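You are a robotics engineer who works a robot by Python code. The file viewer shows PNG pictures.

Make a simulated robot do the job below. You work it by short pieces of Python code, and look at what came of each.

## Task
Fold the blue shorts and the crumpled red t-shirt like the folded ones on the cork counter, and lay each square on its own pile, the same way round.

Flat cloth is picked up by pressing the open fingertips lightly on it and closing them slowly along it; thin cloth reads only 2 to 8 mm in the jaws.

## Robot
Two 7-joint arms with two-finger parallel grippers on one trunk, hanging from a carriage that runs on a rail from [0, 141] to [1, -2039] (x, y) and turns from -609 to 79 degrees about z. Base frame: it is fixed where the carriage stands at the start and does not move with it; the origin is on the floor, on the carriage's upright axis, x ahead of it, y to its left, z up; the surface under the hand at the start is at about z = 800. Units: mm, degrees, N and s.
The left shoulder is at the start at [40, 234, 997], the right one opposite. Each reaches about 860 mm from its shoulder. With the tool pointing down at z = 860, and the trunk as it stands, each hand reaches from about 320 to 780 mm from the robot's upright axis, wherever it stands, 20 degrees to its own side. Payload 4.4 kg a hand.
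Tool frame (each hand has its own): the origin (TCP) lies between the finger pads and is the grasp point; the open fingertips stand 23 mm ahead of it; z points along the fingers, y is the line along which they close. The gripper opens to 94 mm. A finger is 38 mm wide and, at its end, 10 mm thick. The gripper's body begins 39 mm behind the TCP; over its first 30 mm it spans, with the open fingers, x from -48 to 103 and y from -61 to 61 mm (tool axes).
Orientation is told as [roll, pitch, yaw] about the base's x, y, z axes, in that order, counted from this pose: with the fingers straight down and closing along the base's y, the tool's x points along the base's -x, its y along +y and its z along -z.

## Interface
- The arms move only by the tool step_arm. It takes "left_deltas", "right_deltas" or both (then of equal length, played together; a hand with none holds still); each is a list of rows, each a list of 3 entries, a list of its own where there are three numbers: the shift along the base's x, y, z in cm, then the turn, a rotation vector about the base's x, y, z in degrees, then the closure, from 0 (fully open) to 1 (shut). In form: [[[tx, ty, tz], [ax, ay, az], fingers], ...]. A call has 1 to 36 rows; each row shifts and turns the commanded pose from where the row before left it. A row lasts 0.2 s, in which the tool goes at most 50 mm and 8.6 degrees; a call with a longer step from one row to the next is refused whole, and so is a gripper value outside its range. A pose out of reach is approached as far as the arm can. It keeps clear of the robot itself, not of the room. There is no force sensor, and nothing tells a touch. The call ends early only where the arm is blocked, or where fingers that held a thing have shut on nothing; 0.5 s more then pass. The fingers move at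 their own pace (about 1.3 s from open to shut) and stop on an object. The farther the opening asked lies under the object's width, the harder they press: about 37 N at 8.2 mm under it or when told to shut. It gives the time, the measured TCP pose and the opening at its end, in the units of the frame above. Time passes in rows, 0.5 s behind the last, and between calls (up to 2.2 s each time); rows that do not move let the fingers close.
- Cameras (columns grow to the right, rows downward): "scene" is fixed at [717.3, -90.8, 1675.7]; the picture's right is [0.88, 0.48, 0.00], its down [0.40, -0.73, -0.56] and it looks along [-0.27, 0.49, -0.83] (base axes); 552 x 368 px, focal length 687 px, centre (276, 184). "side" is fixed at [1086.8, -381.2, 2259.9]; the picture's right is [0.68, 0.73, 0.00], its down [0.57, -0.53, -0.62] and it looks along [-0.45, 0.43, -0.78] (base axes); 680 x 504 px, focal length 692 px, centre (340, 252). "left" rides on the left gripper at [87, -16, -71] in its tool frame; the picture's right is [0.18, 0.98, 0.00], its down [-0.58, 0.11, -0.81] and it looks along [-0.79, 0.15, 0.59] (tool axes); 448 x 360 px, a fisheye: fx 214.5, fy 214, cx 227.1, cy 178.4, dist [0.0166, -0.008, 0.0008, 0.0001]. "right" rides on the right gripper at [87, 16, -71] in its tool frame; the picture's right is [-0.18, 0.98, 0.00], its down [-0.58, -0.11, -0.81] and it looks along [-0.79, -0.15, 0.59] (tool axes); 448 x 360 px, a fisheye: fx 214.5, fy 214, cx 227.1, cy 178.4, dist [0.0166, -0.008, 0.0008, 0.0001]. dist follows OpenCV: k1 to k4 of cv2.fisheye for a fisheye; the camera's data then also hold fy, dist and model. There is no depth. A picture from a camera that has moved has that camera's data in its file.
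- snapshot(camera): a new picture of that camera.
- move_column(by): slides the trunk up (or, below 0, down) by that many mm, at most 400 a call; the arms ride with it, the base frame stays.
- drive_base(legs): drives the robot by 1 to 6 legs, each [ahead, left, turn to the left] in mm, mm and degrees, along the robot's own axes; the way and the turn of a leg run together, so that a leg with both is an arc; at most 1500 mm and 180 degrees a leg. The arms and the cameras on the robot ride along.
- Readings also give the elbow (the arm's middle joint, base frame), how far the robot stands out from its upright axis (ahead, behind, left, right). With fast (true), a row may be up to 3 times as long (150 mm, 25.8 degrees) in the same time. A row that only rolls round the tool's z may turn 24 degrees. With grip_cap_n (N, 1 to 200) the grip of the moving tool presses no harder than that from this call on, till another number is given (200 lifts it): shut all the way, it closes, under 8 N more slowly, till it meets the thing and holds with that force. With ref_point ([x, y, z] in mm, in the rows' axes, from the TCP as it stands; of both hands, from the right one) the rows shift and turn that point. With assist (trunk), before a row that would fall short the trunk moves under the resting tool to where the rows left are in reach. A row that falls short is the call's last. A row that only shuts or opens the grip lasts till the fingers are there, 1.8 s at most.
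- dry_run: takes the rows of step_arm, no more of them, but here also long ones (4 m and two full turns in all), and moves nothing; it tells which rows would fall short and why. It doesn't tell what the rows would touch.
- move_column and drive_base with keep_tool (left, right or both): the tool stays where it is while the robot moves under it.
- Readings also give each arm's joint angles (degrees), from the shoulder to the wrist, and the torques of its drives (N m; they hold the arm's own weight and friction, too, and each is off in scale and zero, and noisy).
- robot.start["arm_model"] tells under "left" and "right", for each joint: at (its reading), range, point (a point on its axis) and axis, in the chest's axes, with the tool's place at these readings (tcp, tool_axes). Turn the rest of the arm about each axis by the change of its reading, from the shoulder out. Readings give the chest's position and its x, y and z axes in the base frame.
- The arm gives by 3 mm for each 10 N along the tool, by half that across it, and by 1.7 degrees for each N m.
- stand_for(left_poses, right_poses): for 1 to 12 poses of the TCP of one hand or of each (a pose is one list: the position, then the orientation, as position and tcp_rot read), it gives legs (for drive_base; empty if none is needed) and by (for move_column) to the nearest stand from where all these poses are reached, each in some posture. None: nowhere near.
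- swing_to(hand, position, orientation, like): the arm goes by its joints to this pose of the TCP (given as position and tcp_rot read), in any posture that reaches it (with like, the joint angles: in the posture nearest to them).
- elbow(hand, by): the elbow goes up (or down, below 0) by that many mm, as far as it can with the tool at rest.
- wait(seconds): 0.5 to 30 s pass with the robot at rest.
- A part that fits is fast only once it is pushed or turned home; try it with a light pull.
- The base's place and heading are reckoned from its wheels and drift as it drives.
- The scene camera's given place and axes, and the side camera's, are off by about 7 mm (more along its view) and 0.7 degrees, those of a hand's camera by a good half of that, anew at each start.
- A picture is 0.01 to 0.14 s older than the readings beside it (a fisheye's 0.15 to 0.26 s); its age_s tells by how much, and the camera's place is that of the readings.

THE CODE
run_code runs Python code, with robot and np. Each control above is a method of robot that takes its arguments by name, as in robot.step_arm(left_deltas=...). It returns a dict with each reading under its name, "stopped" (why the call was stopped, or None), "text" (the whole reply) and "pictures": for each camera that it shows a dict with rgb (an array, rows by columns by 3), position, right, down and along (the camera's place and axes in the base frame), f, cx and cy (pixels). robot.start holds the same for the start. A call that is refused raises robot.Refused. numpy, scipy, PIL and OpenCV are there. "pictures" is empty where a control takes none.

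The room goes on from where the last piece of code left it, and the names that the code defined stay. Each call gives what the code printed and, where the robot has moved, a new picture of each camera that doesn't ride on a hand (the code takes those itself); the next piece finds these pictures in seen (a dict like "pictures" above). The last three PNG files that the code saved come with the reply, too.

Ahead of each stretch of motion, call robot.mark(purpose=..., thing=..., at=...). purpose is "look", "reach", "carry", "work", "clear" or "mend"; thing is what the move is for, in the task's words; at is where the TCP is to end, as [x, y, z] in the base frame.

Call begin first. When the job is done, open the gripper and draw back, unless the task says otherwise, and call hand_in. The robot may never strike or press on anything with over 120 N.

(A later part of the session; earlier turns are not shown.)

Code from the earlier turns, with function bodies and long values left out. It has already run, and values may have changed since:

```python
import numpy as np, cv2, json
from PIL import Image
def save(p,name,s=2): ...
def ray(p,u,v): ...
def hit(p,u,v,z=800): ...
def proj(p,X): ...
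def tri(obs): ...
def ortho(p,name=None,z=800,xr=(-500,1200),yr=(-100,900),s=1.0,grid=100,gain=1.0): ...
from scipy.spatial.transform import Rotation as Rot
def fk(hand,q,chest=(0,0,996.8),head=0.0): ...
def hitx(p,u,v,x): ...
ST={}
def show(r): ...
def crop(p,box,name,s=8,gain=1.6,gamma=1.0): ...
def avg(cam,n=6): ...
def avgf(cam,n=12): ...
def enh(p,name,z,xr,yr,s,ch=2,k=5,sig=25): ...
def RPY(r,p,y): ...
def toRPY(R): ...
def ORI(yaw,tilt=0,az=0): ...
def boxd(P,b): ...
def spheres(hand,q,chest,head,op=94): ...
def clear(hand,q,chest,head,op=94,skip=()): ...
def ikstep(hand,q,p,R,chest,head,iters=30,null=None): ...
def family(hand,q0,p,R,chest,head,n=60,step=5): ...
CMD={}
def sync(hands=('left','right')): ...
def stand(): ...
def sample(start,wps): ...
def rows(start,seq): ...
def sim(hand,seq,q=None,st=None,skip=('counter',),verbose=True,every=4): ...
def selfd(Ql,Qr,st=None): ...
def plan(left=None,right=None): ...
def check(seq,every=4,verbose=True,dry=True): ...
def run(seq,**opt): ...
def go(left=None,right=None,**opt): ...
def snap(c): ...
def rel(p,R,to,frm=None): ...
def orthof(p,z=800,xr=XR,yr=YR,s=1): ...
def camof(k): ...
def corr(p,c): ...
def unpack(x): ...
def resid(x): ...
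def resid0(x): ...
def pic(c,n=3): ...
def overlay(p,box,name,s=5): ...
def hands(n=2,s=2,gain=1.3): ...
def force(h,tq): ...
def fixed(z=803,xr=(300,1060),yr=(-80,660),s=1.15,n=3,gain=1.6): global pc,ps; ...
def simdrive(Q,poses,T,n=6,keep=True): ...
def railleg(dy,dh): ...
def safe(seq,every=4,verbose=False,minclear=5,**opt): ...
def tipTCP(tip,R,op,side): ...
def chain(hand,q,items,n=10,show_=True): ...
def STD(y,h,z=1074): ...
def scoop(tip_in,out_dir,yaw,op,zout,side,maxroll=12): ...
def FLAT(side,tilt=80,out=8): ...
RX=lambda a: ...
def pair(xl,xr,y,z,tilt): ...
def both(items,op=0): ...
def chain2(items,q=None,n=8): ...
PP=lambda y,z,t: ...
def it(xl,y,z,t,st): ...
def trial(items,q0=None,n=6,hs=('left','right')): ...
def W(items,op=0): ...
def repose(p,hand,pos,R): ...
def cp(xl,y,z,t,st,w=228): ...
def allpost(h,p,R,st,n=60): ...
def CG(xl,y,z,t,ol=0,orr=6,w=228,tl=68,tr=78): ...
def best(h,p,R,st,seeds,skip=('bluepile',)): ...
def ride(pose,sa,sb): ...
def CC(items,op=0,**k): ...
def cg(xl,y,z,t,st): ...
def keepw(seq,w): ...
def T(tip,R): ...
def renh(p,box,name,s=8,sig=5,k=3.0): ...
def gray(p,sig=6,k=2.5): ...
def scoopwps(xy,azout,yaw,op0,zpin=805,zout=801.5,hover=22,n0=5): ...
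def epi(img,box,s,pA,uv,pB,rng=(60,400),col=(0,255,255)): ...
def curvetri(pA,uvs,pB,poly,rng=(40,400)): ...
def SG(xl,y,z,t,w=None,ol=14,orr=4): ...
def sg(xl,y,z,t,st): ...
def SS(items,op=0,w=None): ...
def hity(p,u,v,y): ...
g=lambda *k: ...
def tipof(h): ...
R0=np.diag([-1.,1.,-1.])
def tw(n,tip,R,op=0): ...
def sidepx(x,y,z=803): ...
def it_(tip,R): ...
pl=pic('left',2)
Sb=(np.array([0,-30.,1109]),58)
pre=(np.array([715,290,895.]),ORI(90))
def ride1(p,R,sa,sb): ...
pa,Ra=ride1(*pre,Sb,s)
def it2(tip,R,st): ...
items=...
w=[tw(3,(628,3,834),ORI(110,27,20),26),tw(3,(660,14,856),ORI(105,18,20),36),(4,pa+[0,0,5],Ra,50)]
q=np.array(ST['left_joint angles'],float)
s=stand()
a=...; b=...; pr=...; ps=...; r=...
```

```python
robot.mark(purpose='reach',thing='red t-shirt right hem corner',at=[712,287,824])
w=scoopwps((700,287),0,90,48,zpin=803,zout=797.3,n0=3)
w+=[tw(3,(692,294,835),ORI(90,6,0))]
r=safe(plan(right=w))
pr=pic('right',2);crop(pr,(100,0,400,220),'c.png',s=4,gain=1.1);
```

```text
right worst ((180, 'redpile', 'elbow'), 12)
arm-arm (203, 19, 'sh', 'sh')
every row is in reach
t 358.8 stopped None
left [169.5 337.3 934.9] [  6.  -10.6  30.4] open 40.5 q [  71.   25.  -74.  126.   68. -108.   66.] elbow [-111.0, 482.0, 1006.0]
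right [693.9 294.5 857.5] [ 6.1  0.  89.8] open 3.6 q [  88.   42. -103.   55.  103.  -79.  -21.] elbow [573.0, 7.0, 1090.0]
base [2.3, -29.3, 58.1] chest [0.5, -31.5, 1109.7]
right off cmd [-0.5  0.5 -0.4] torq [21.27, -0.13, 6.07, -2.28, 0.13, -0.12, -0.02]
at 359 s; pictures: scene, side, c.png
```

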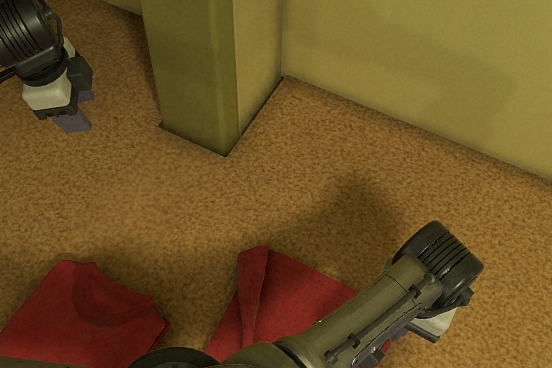

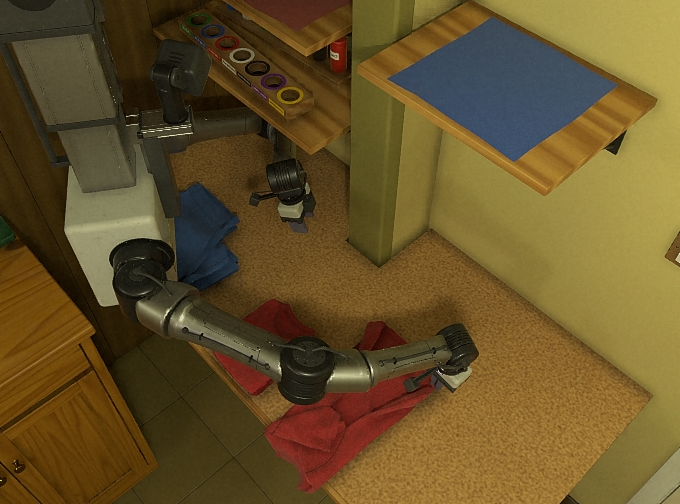

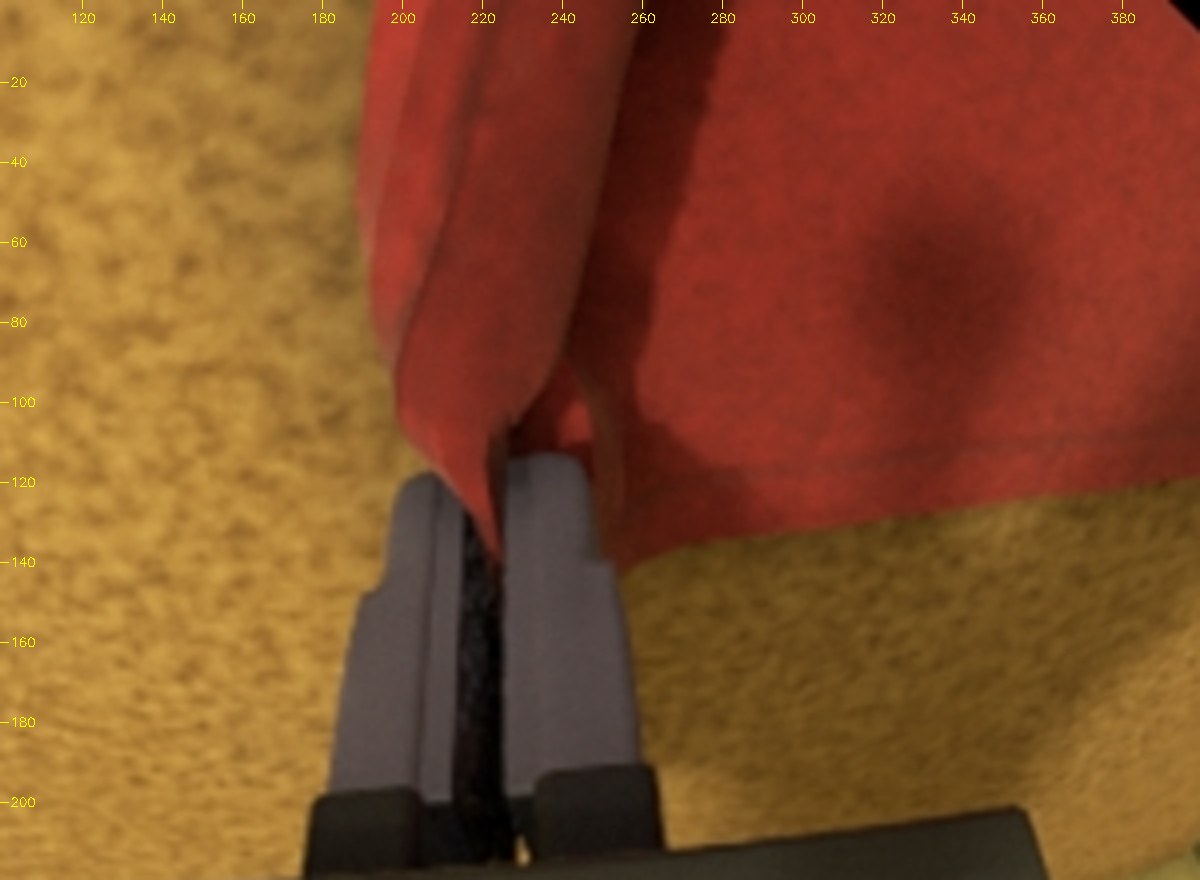

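```python
robot.mark(purpose='work',thing='red t-shirt right hem corner',at=[625,308,836])
r=safe(plan(right=[tw(3,(668,302,842),ORI(90,12,180)),tw(4,(637,308,816),ORI(90,32,180))]))
pr=pic('right',3);ps=pic('side',3);pc=pic('scene',3)
a=ortho(ps,None,810,(420,780),(-120,380),1.7,50,1.5);b=ortho(pc,None,810,(420,780),(-120,380),1.7,50,1.7);c=ortho(pr,None,810,(420,780),(-120,380),1.7,50,1.1)
Image.fromarray(np.hstack([a,b,c])).save('o1.png');crop(pr,(0,0,448,260),'c.png',s=3,gain=1.1);
```

```text
right worst ((132, 'redpile', 'cam'), 6)
arm-arm (203, 6, 'sh', 'sh')
every row is in reach
t 360.6 stopped None
left [169.2 337.5 934.8] [  6.  -10.6  30.4] open 40.5 q [  71.   25.  -74.  126.   68. -108.   66.] elbow [-111.0, 482.0, 1006.0]
right [623.8 309.1 834.9] [-31.9  -0.2  89.9] open 3.6 q [  93.   41. -118.   87.   62.  -74.   24.] elbow [570.0, 15.0, 1113.0]
base [2.3, -29.3, 58.1] chest [0.2, -31.4, 1110.4]
right off cmd [-1.   1.1 -0.6] torq [19.8, -0.97, 7.19, -2.18, -0.41, -0.22, 0.01]
at 361 s; pictures: scene, side, o1.png, c.png
```

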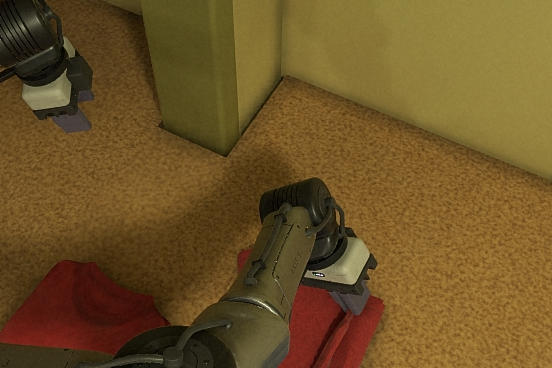

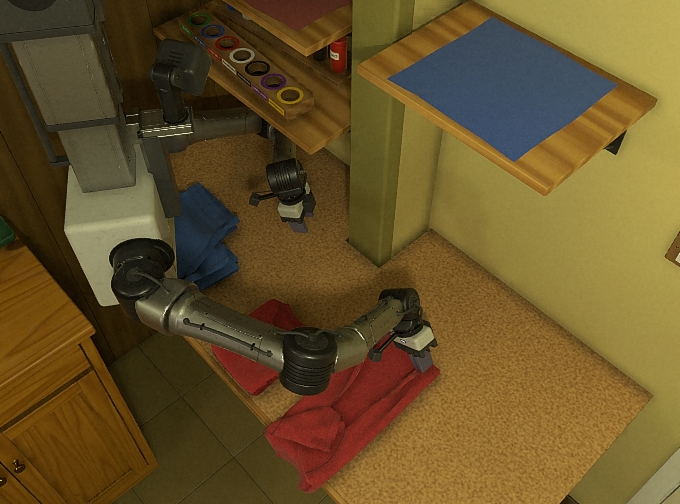

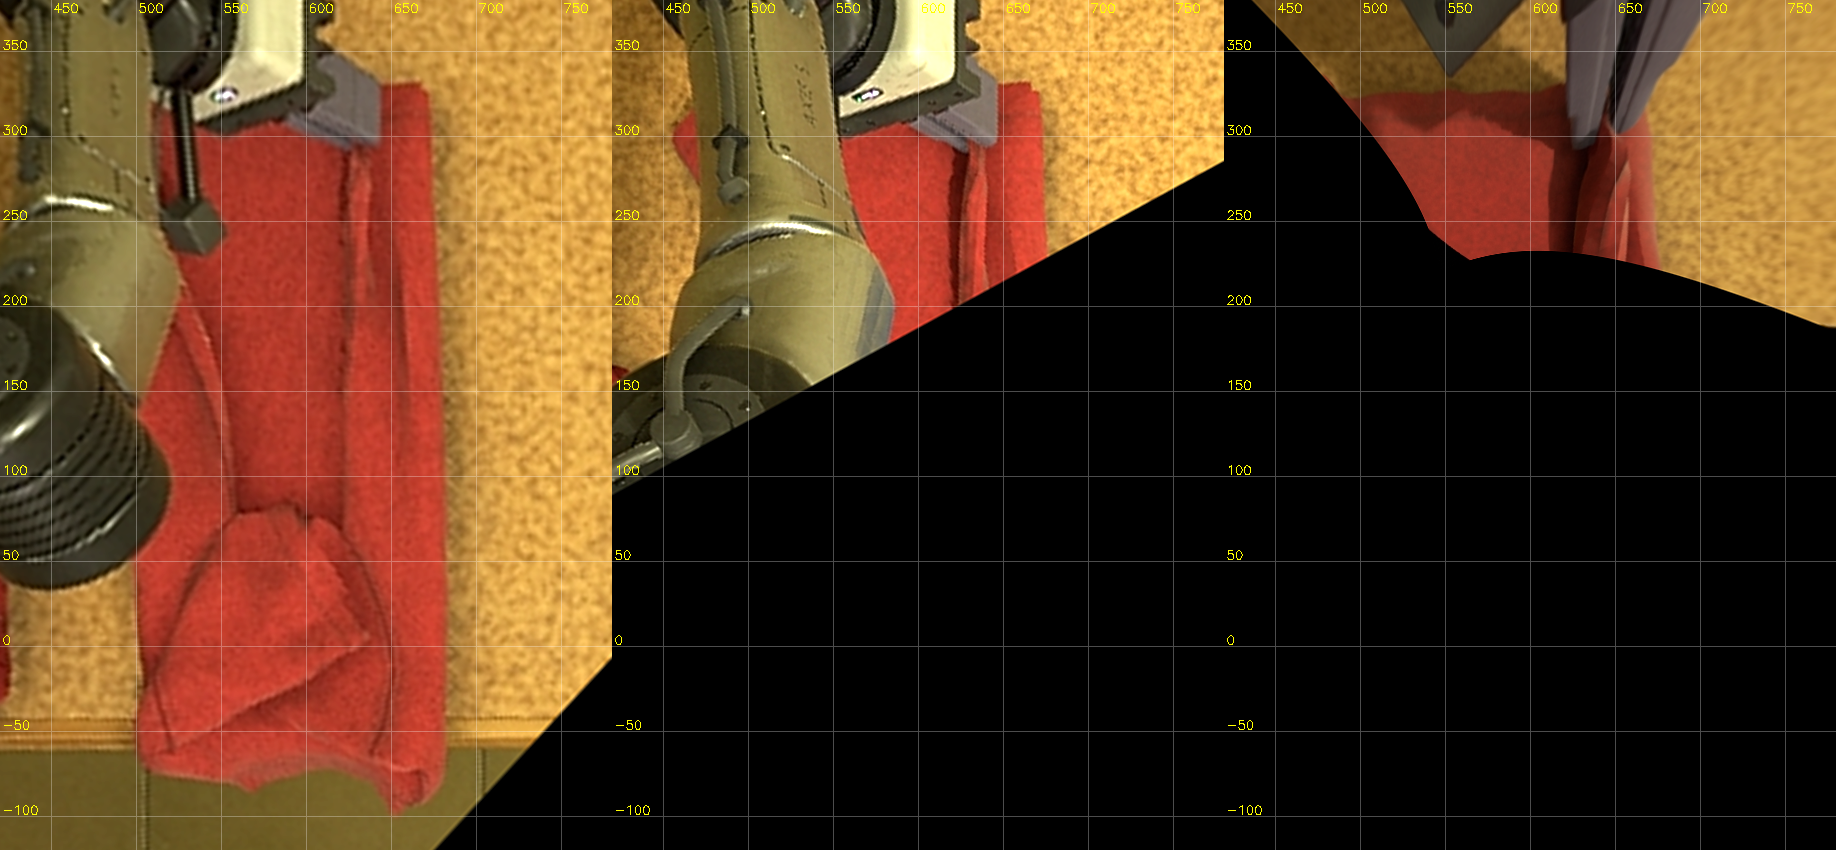

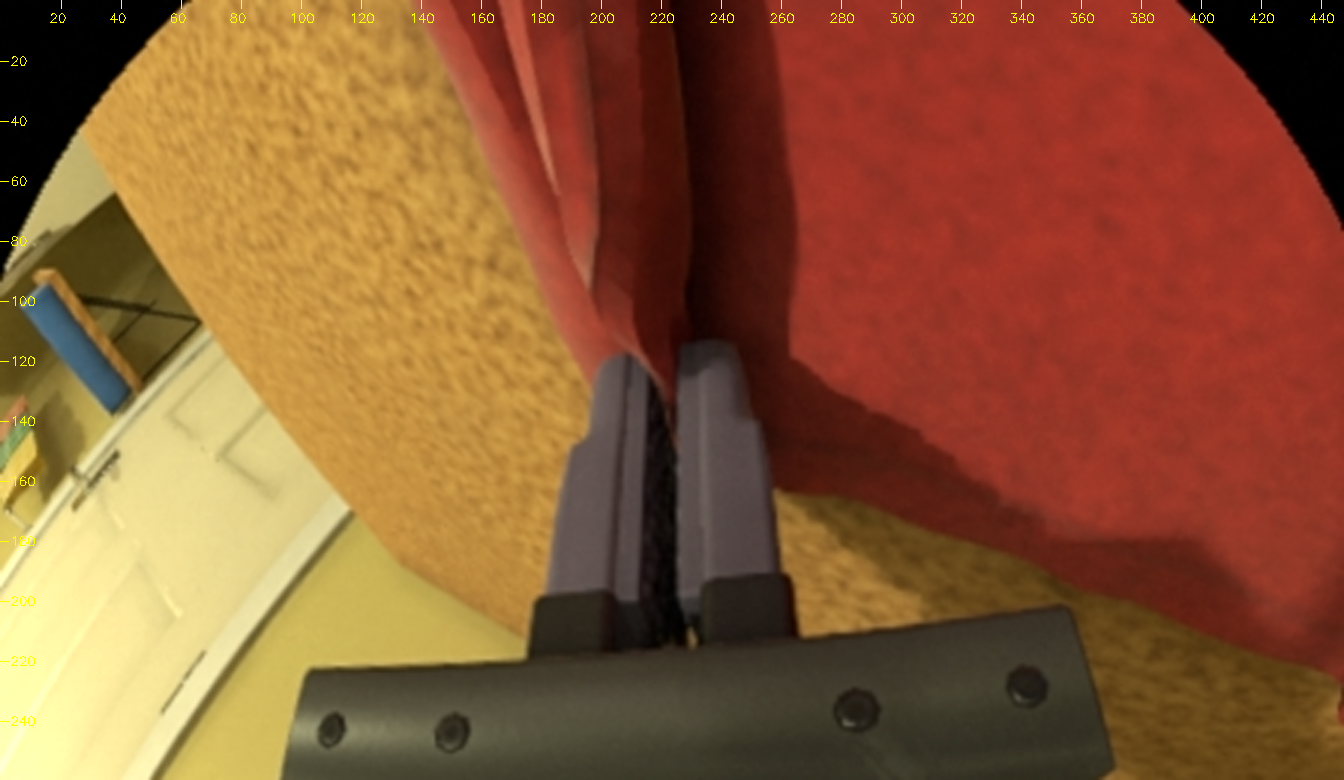

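```python
robot.mark(purpose='clear',thing='red t-shirt right hem corner',at=[590,305,860])
w=[tw(3,(632,308,820),ORI(90,32,180),24),tw(3,(596,306,836),ORI(90,22,180),32)]
r=safe(plan(right=w+[tw(5,(478,296,868),ORI(90,0,180),56)]))
pr=pic('right',4);ps=pic('side',3);pc=pic('scene',3);pl=pic('left',3)
a=ortho(ps,None,810,(420,780),(-120,380),1.7,50,1.5);b=ortho(pc,None,810,(420,780),(-120,380),1.7,50,1.7);c=ortho(pr,None,810,(420,780),(-120,380),1.7,50,1.1)
Image.fromarray(np.hstack([a,b,c])).save('o1.png');crop(pr,(60,0,400,200),'c.png',s=4,gain=1.3);crop(pl,(0,60,240,240),'d.png',s=5,gain=1.2);
```

```text
right worst ((111, 'redpile', 'cam'), 8)
arm-arm (185, 10, 'body', 'body')
every row is in reach
t 363.3 stopped None
left [169.5 337.3 934.8] [  6.  -10.6  30.4] open 40.5 q [  72.   25.  -74.  126.   68. -108.   66.] elbow [-110.0, 482.0, 1006.0]
right [477.8 296.4 890.8] [-0.2 -0.1 90. ] open 56.1 q [  95.   45. -106.  101.   91.  -77.   24.] elbow [577.0, -6.0, 1127.0]
base [2.3, -29.3, 58.1] chest [0.4, -31.6, 1109.3]
right off cmd [-0.2  0.4 -0.2] torq [17.9, -0.72, 7.95, -1.38, 0.14, 0.05, -0.05]
at 363 s; pictures: scene, side, o1.png, c.png, d.png
```

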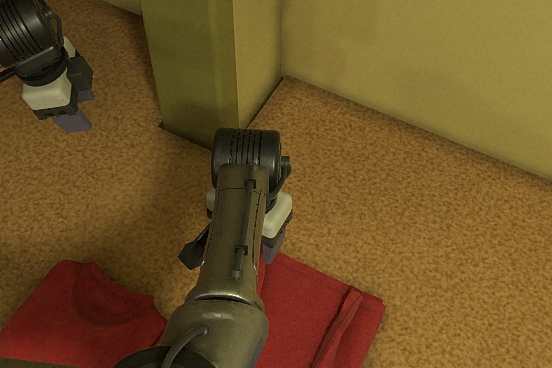

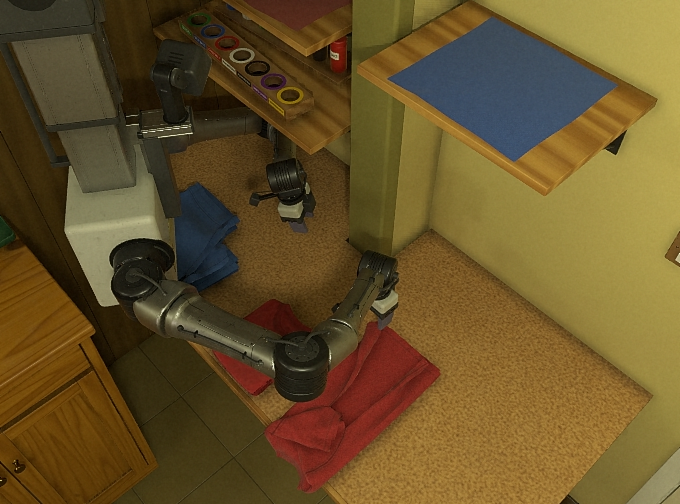

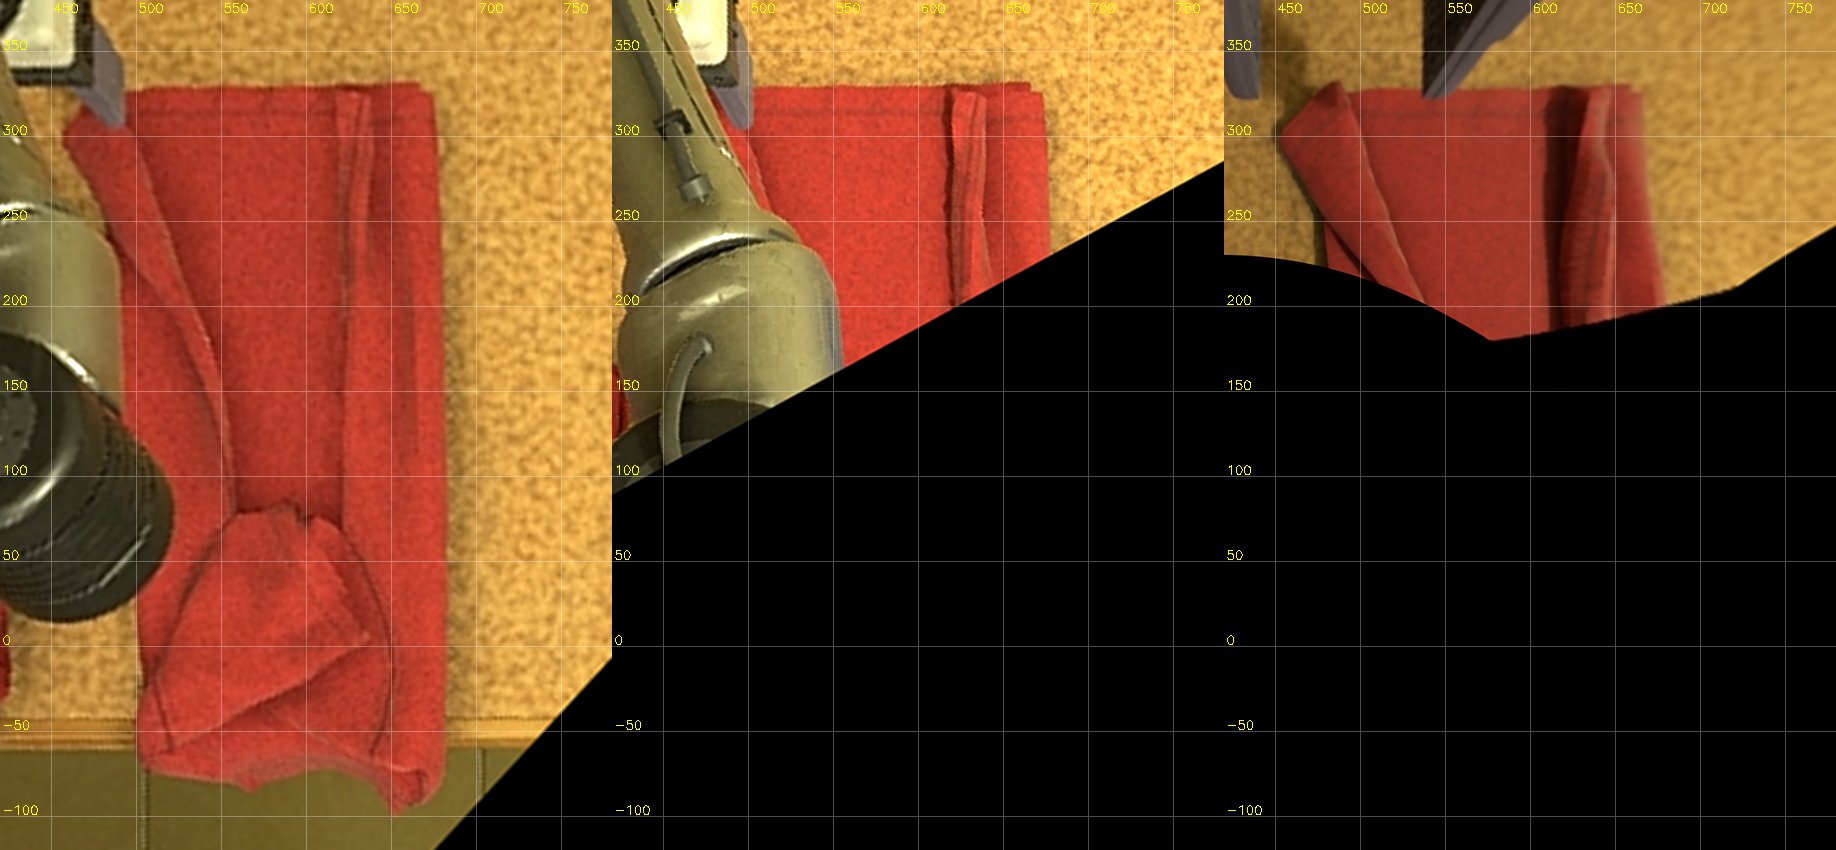

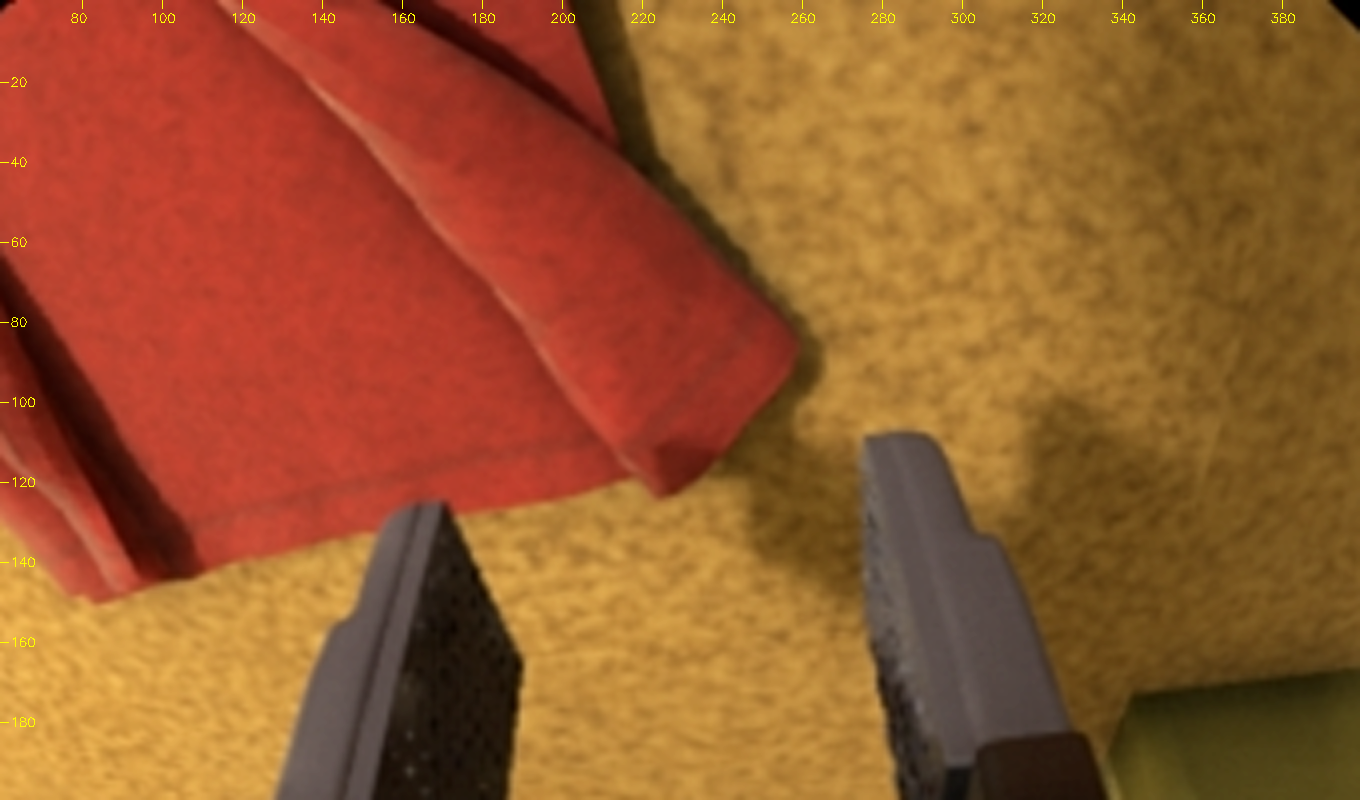

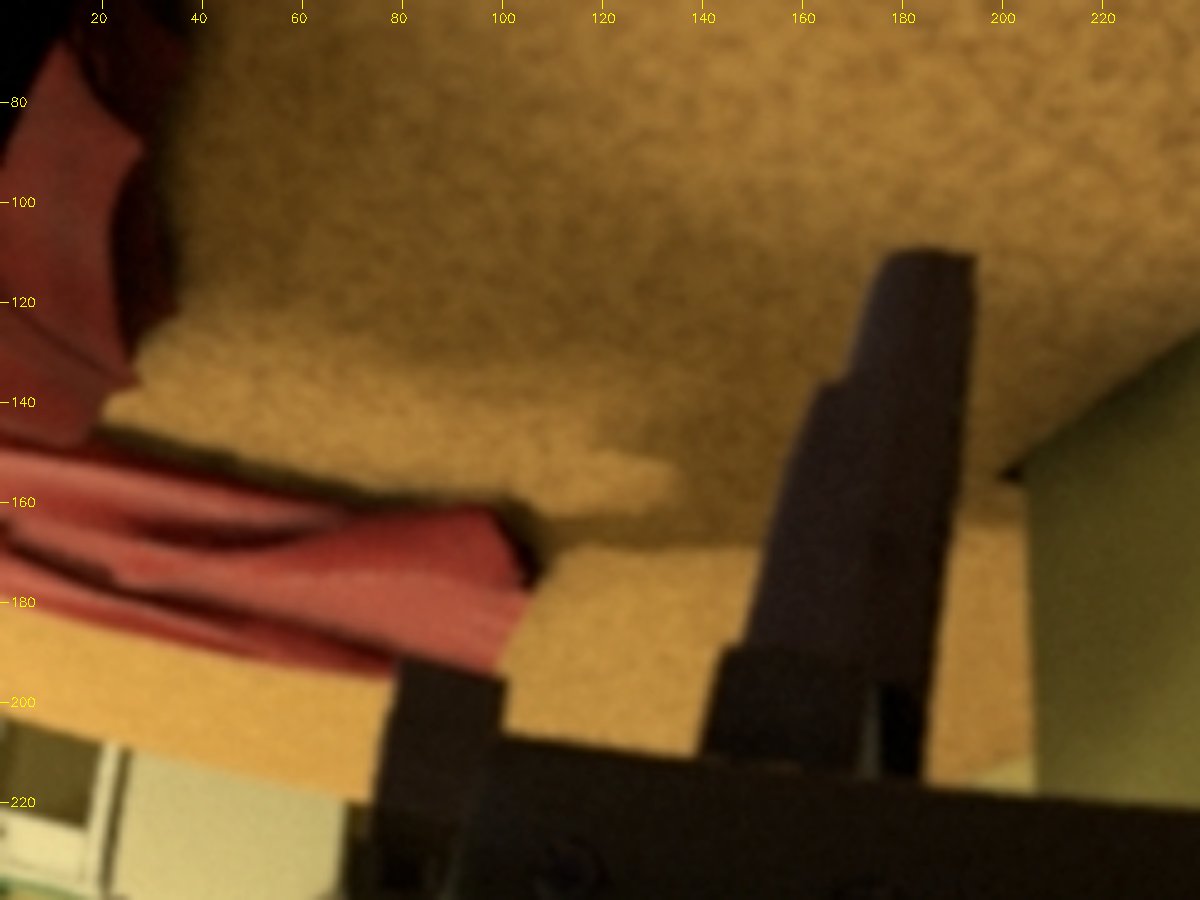

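```python
crop(pr,(180,20,290,140),'c.png',s=9,gain=1.6,gamma=.8);crop(pl,(50,140,130,200),'d.png',s=14,gain=2.2,gamma=.75)
print('corner',tri([(pr,259,86),(pl,97,161)]))
print('crease end',tri([(pr,225,123),(pl,106,179)]))
sx=proj(ps,np.array([456,297,810.]));print(tri([(pr,259,86),(ps,*sx)]))
a=ortho(pr,None,810,(430,540),(220,340),7,10,1.2);Image.fromarray(a).save('o1.png')
```

```text
corner (array([452.3, 298.3, 807.7]), [0.5, 0.5])
crease end (array([485. , 324.1, 821.2]), [1.3, 1.3])
(array([452.2, 301.4, 802. ]), [0.6, 0.6])
at 363 s; pictures: c.png, d.png, o1.png
```

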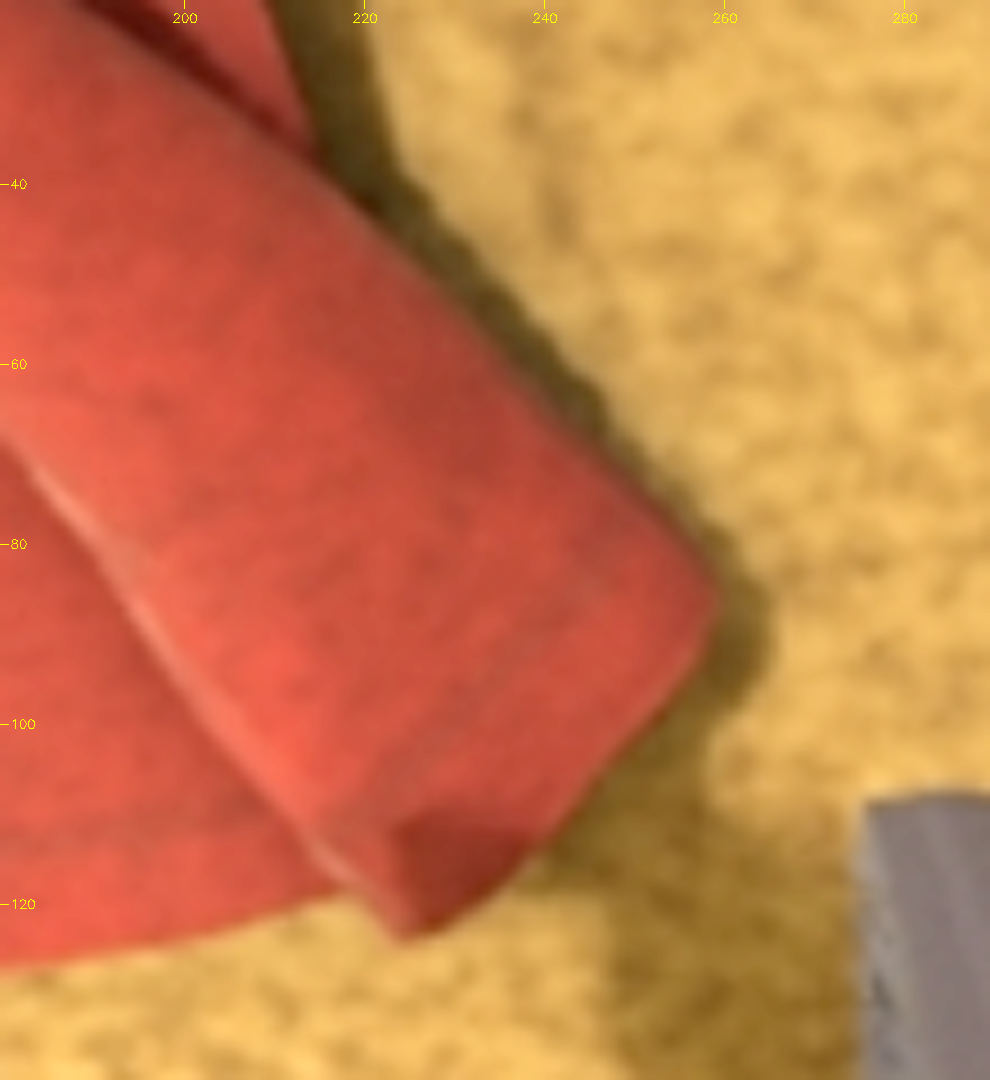

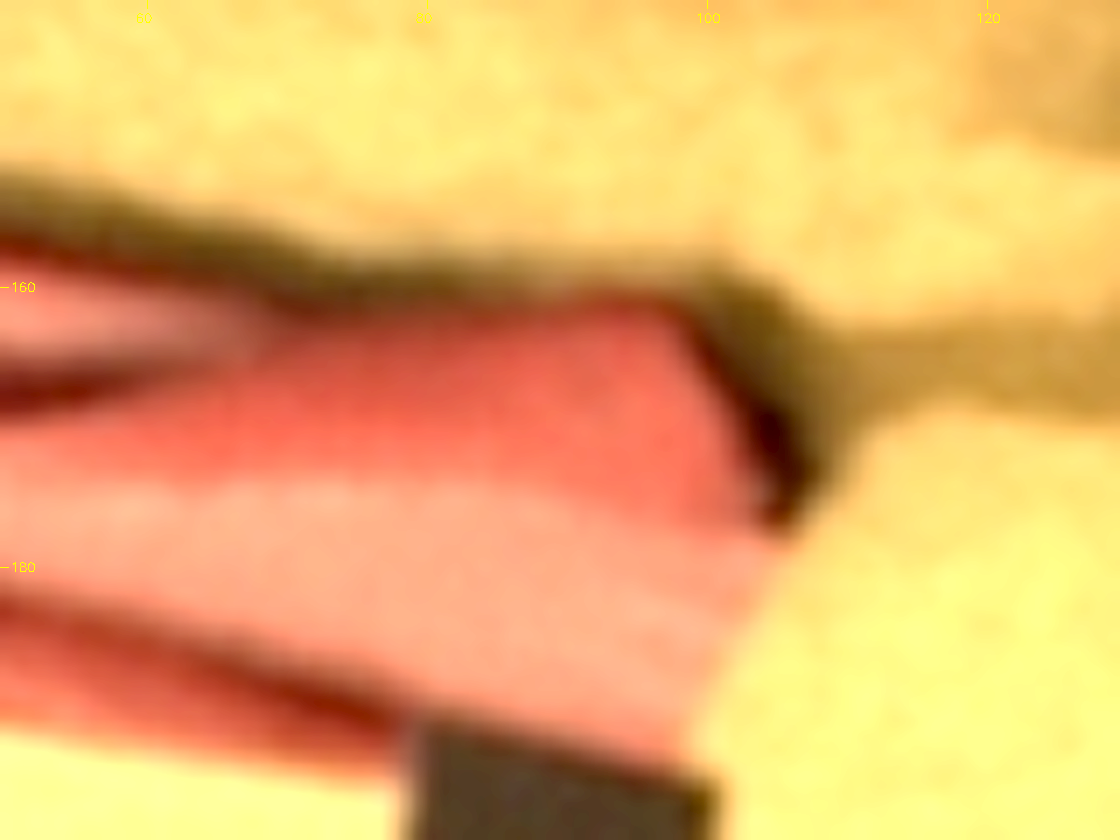

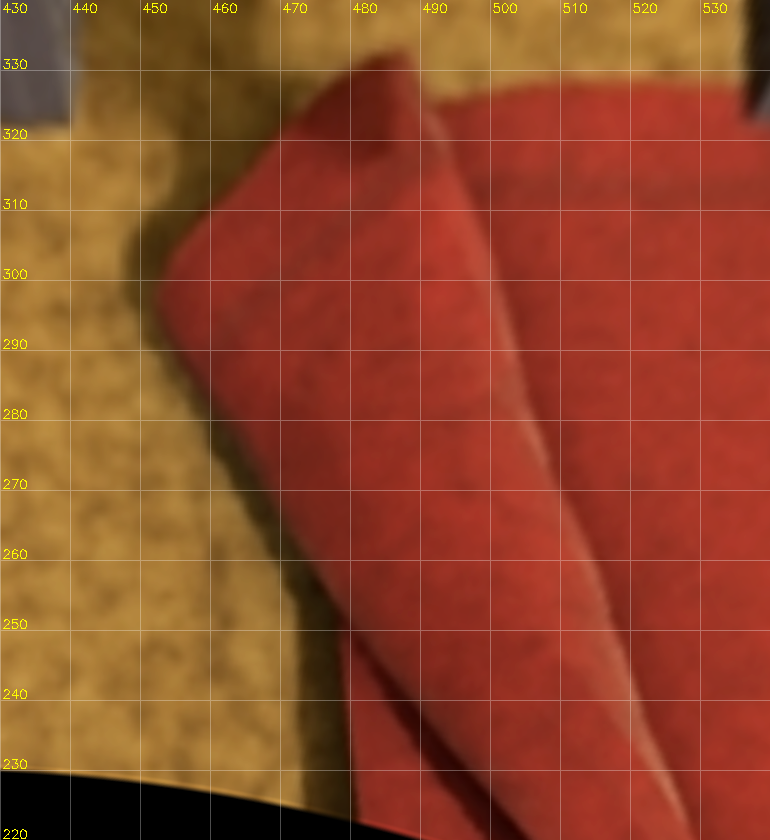

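```python
robot.mark(purpose='reach',thing='red t-shirt left hem corner',at=[462,297,826])
w=scoopwps((472,297),180,90,42,zpin=804.5,zout=798,n0=3)
w+=[tw(3,(480,301,840),ORI(90,6,180))]
r=safe(plan(right=w))
pr=pic('right',2);crop(pr,(60,0,360,220),'c.png',s=4,gain=1.3);pl=pic('left',2);crop(pl,(0,110,180,230),'d.png',s=6,gain=1.5);
```

```text
right worst ((40, 'redpile', 'cam'), 10)
arm-arm (140, 10, 'body', 'wrist')
every row is in reach
t 367.8 stopped None
left [169.2 337.4 934.6] [  6.  -10.6  30.4] open 40.5 q [  71.   25.  -74.  126.   68. -108.   66.] elbow [-111.0, 482.0, 1006.0]
right [476.7 301.8 862.7] [-6.1 -0.1 90.2] open 0.0 q [  94.   42. -110.  101.   84.  -75.   28.] elbow [572.0, 10.0, 1122.0]
base [2.3, -29.3, 58.1] chest [0.3, -31.5, 1110.0]
right off cmd [-0.9  0.8 -0.2] torq [19.33, -1.04, 7.33, -1.23, -0.06, -0.16, 0.07]
at 368 s; pictures: scene, side, c.png, d.png
```

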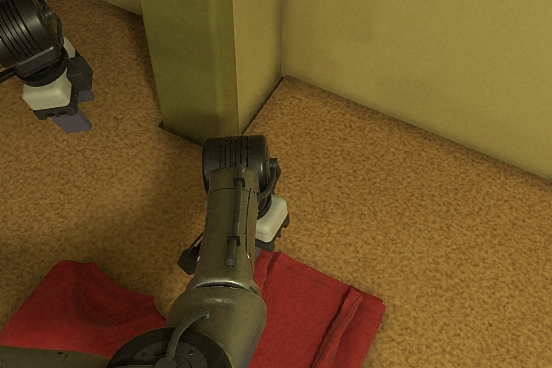

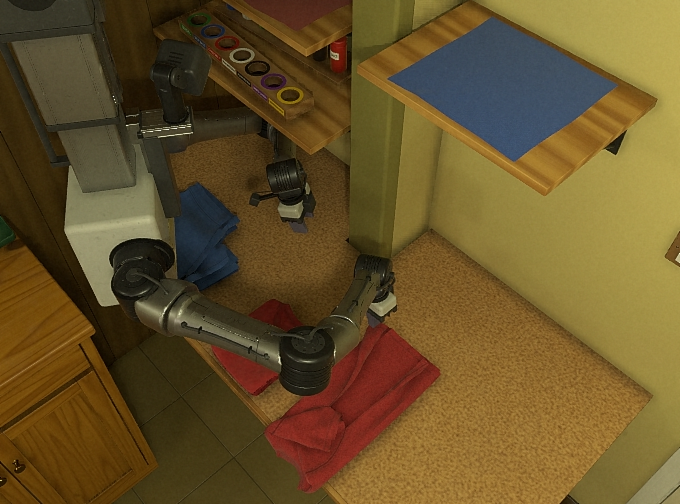

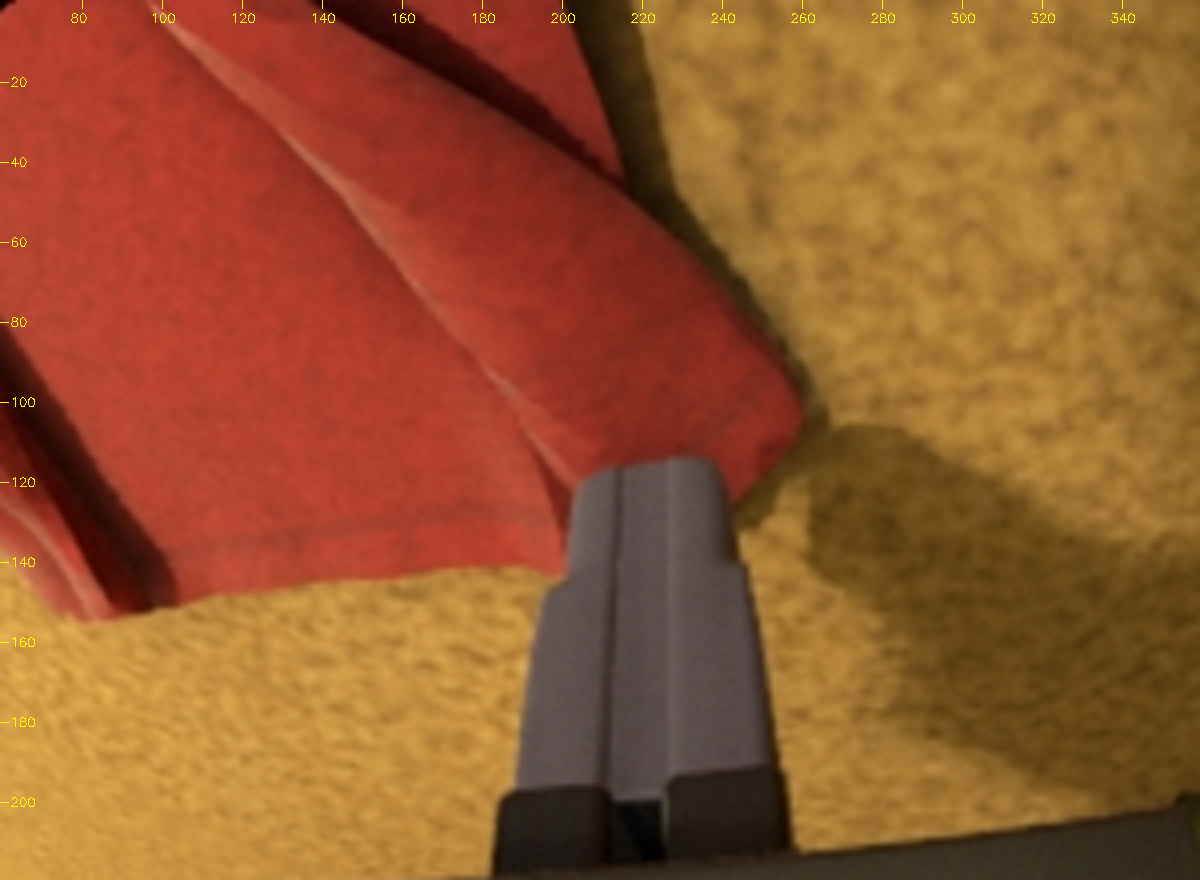

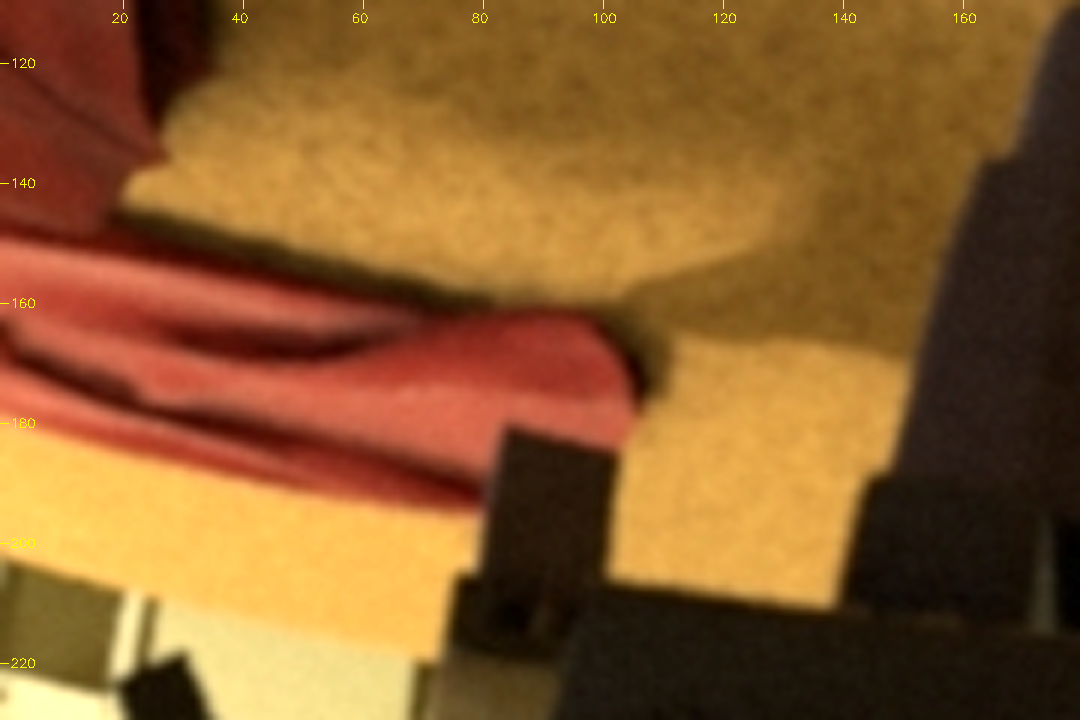

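```python
pr=pic('right',4)
a=ortho(pr,None,810,(430,540),(220,340),7,10,1.2);b=ortho(gray(pr),None,810,(430,540),(220,340),7,10,1.0);Image.fromarray(np.hstack([a,b])).save('o1.png')
```

```text
at 368 s; pictures: o1.png
```

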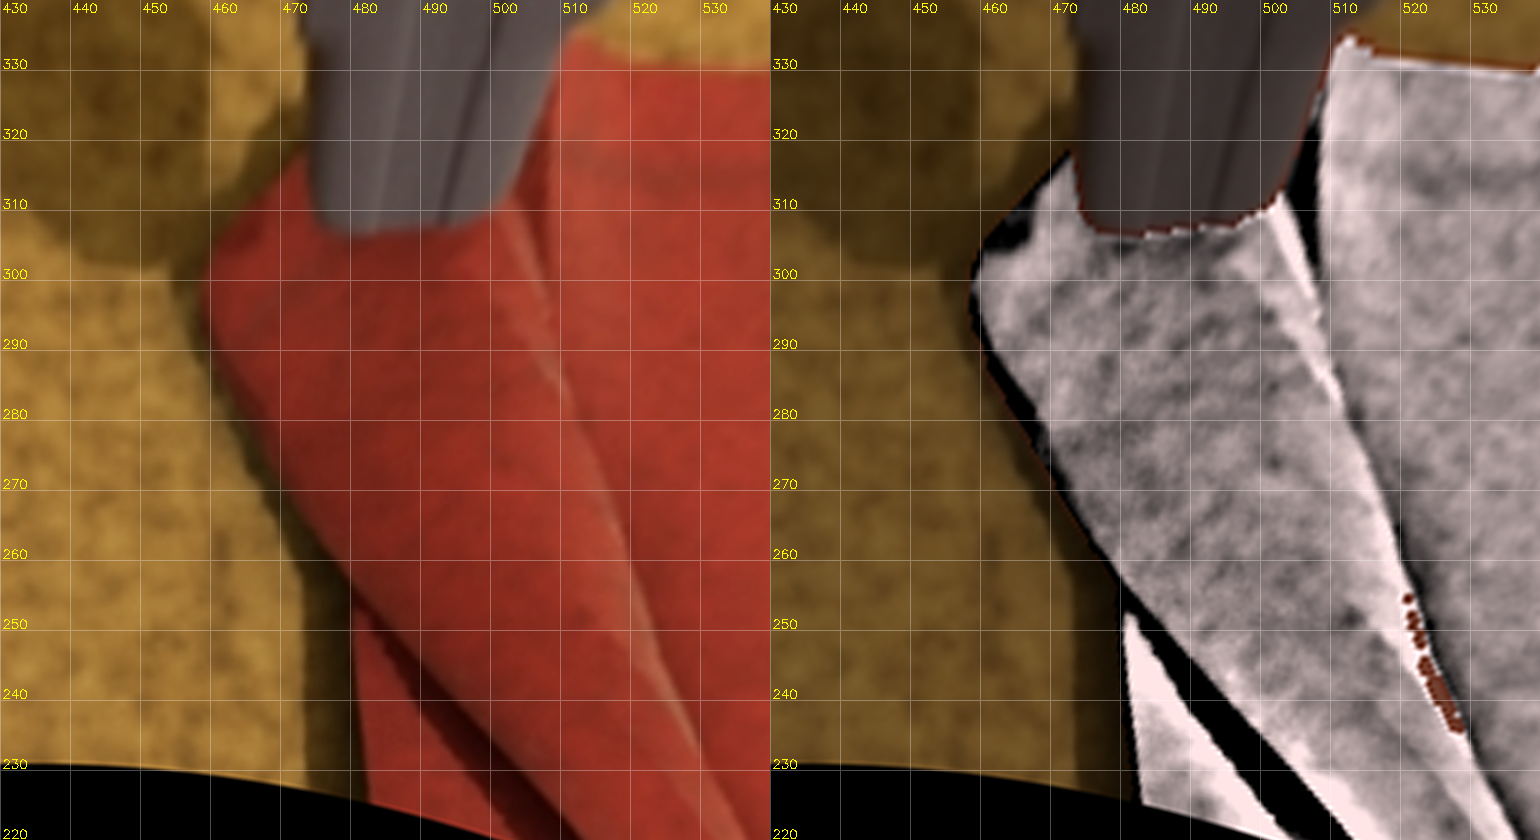

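```python
robot.mark(purpose='mend',thing='red t-shirt left hem corner',at=[480,296,825])
w=scoopwps((490,296),184,94,48,zpin=803.5,zout=797.2,n0=4,hover=26)
w+=[tw(3,(496,300,838),ORI(94,6,184))]
r=safe(plan(right=w))
pr=pic('right',2);crop(pr,(60,0,360,220),'c.png',s=4,gain=1.3);pl=pic('left',2);crop(pl,(0,110,180,230),'d.png',s=6,gain=1.5);
```

```text
right worst ((40, 'redpile', 'cam'), 12)
arm-arm (158, 12, 'body', 'wrist')
every row is in reach
t 372.7 stopped None
left [169.3 337.6 934.9] [  6.  -10.6  30.4] open 40.5 q [  71.   25.  -74.  126.   68. -108.   66.] elbow [-111.0, 482.0, 1006.0]
right [493.5 300.6 860.9] [-6.  -0.2 93.8] open 2.4 q [  94.   43. -110.  100.   84.  -75.   22.] elbow [575.0, 3.0, 1120.0]
base [2.3, -29.3, 58.1] chest [0.3, -31.4, 1110.4]
right off cmd [-0.1  0.8  0. ] torq [18.88, -1.05, 7.76, -1.35, 0.08, -0.09, -0.02]
at 373 s; pictures: scene, side, c.png, d.png
```

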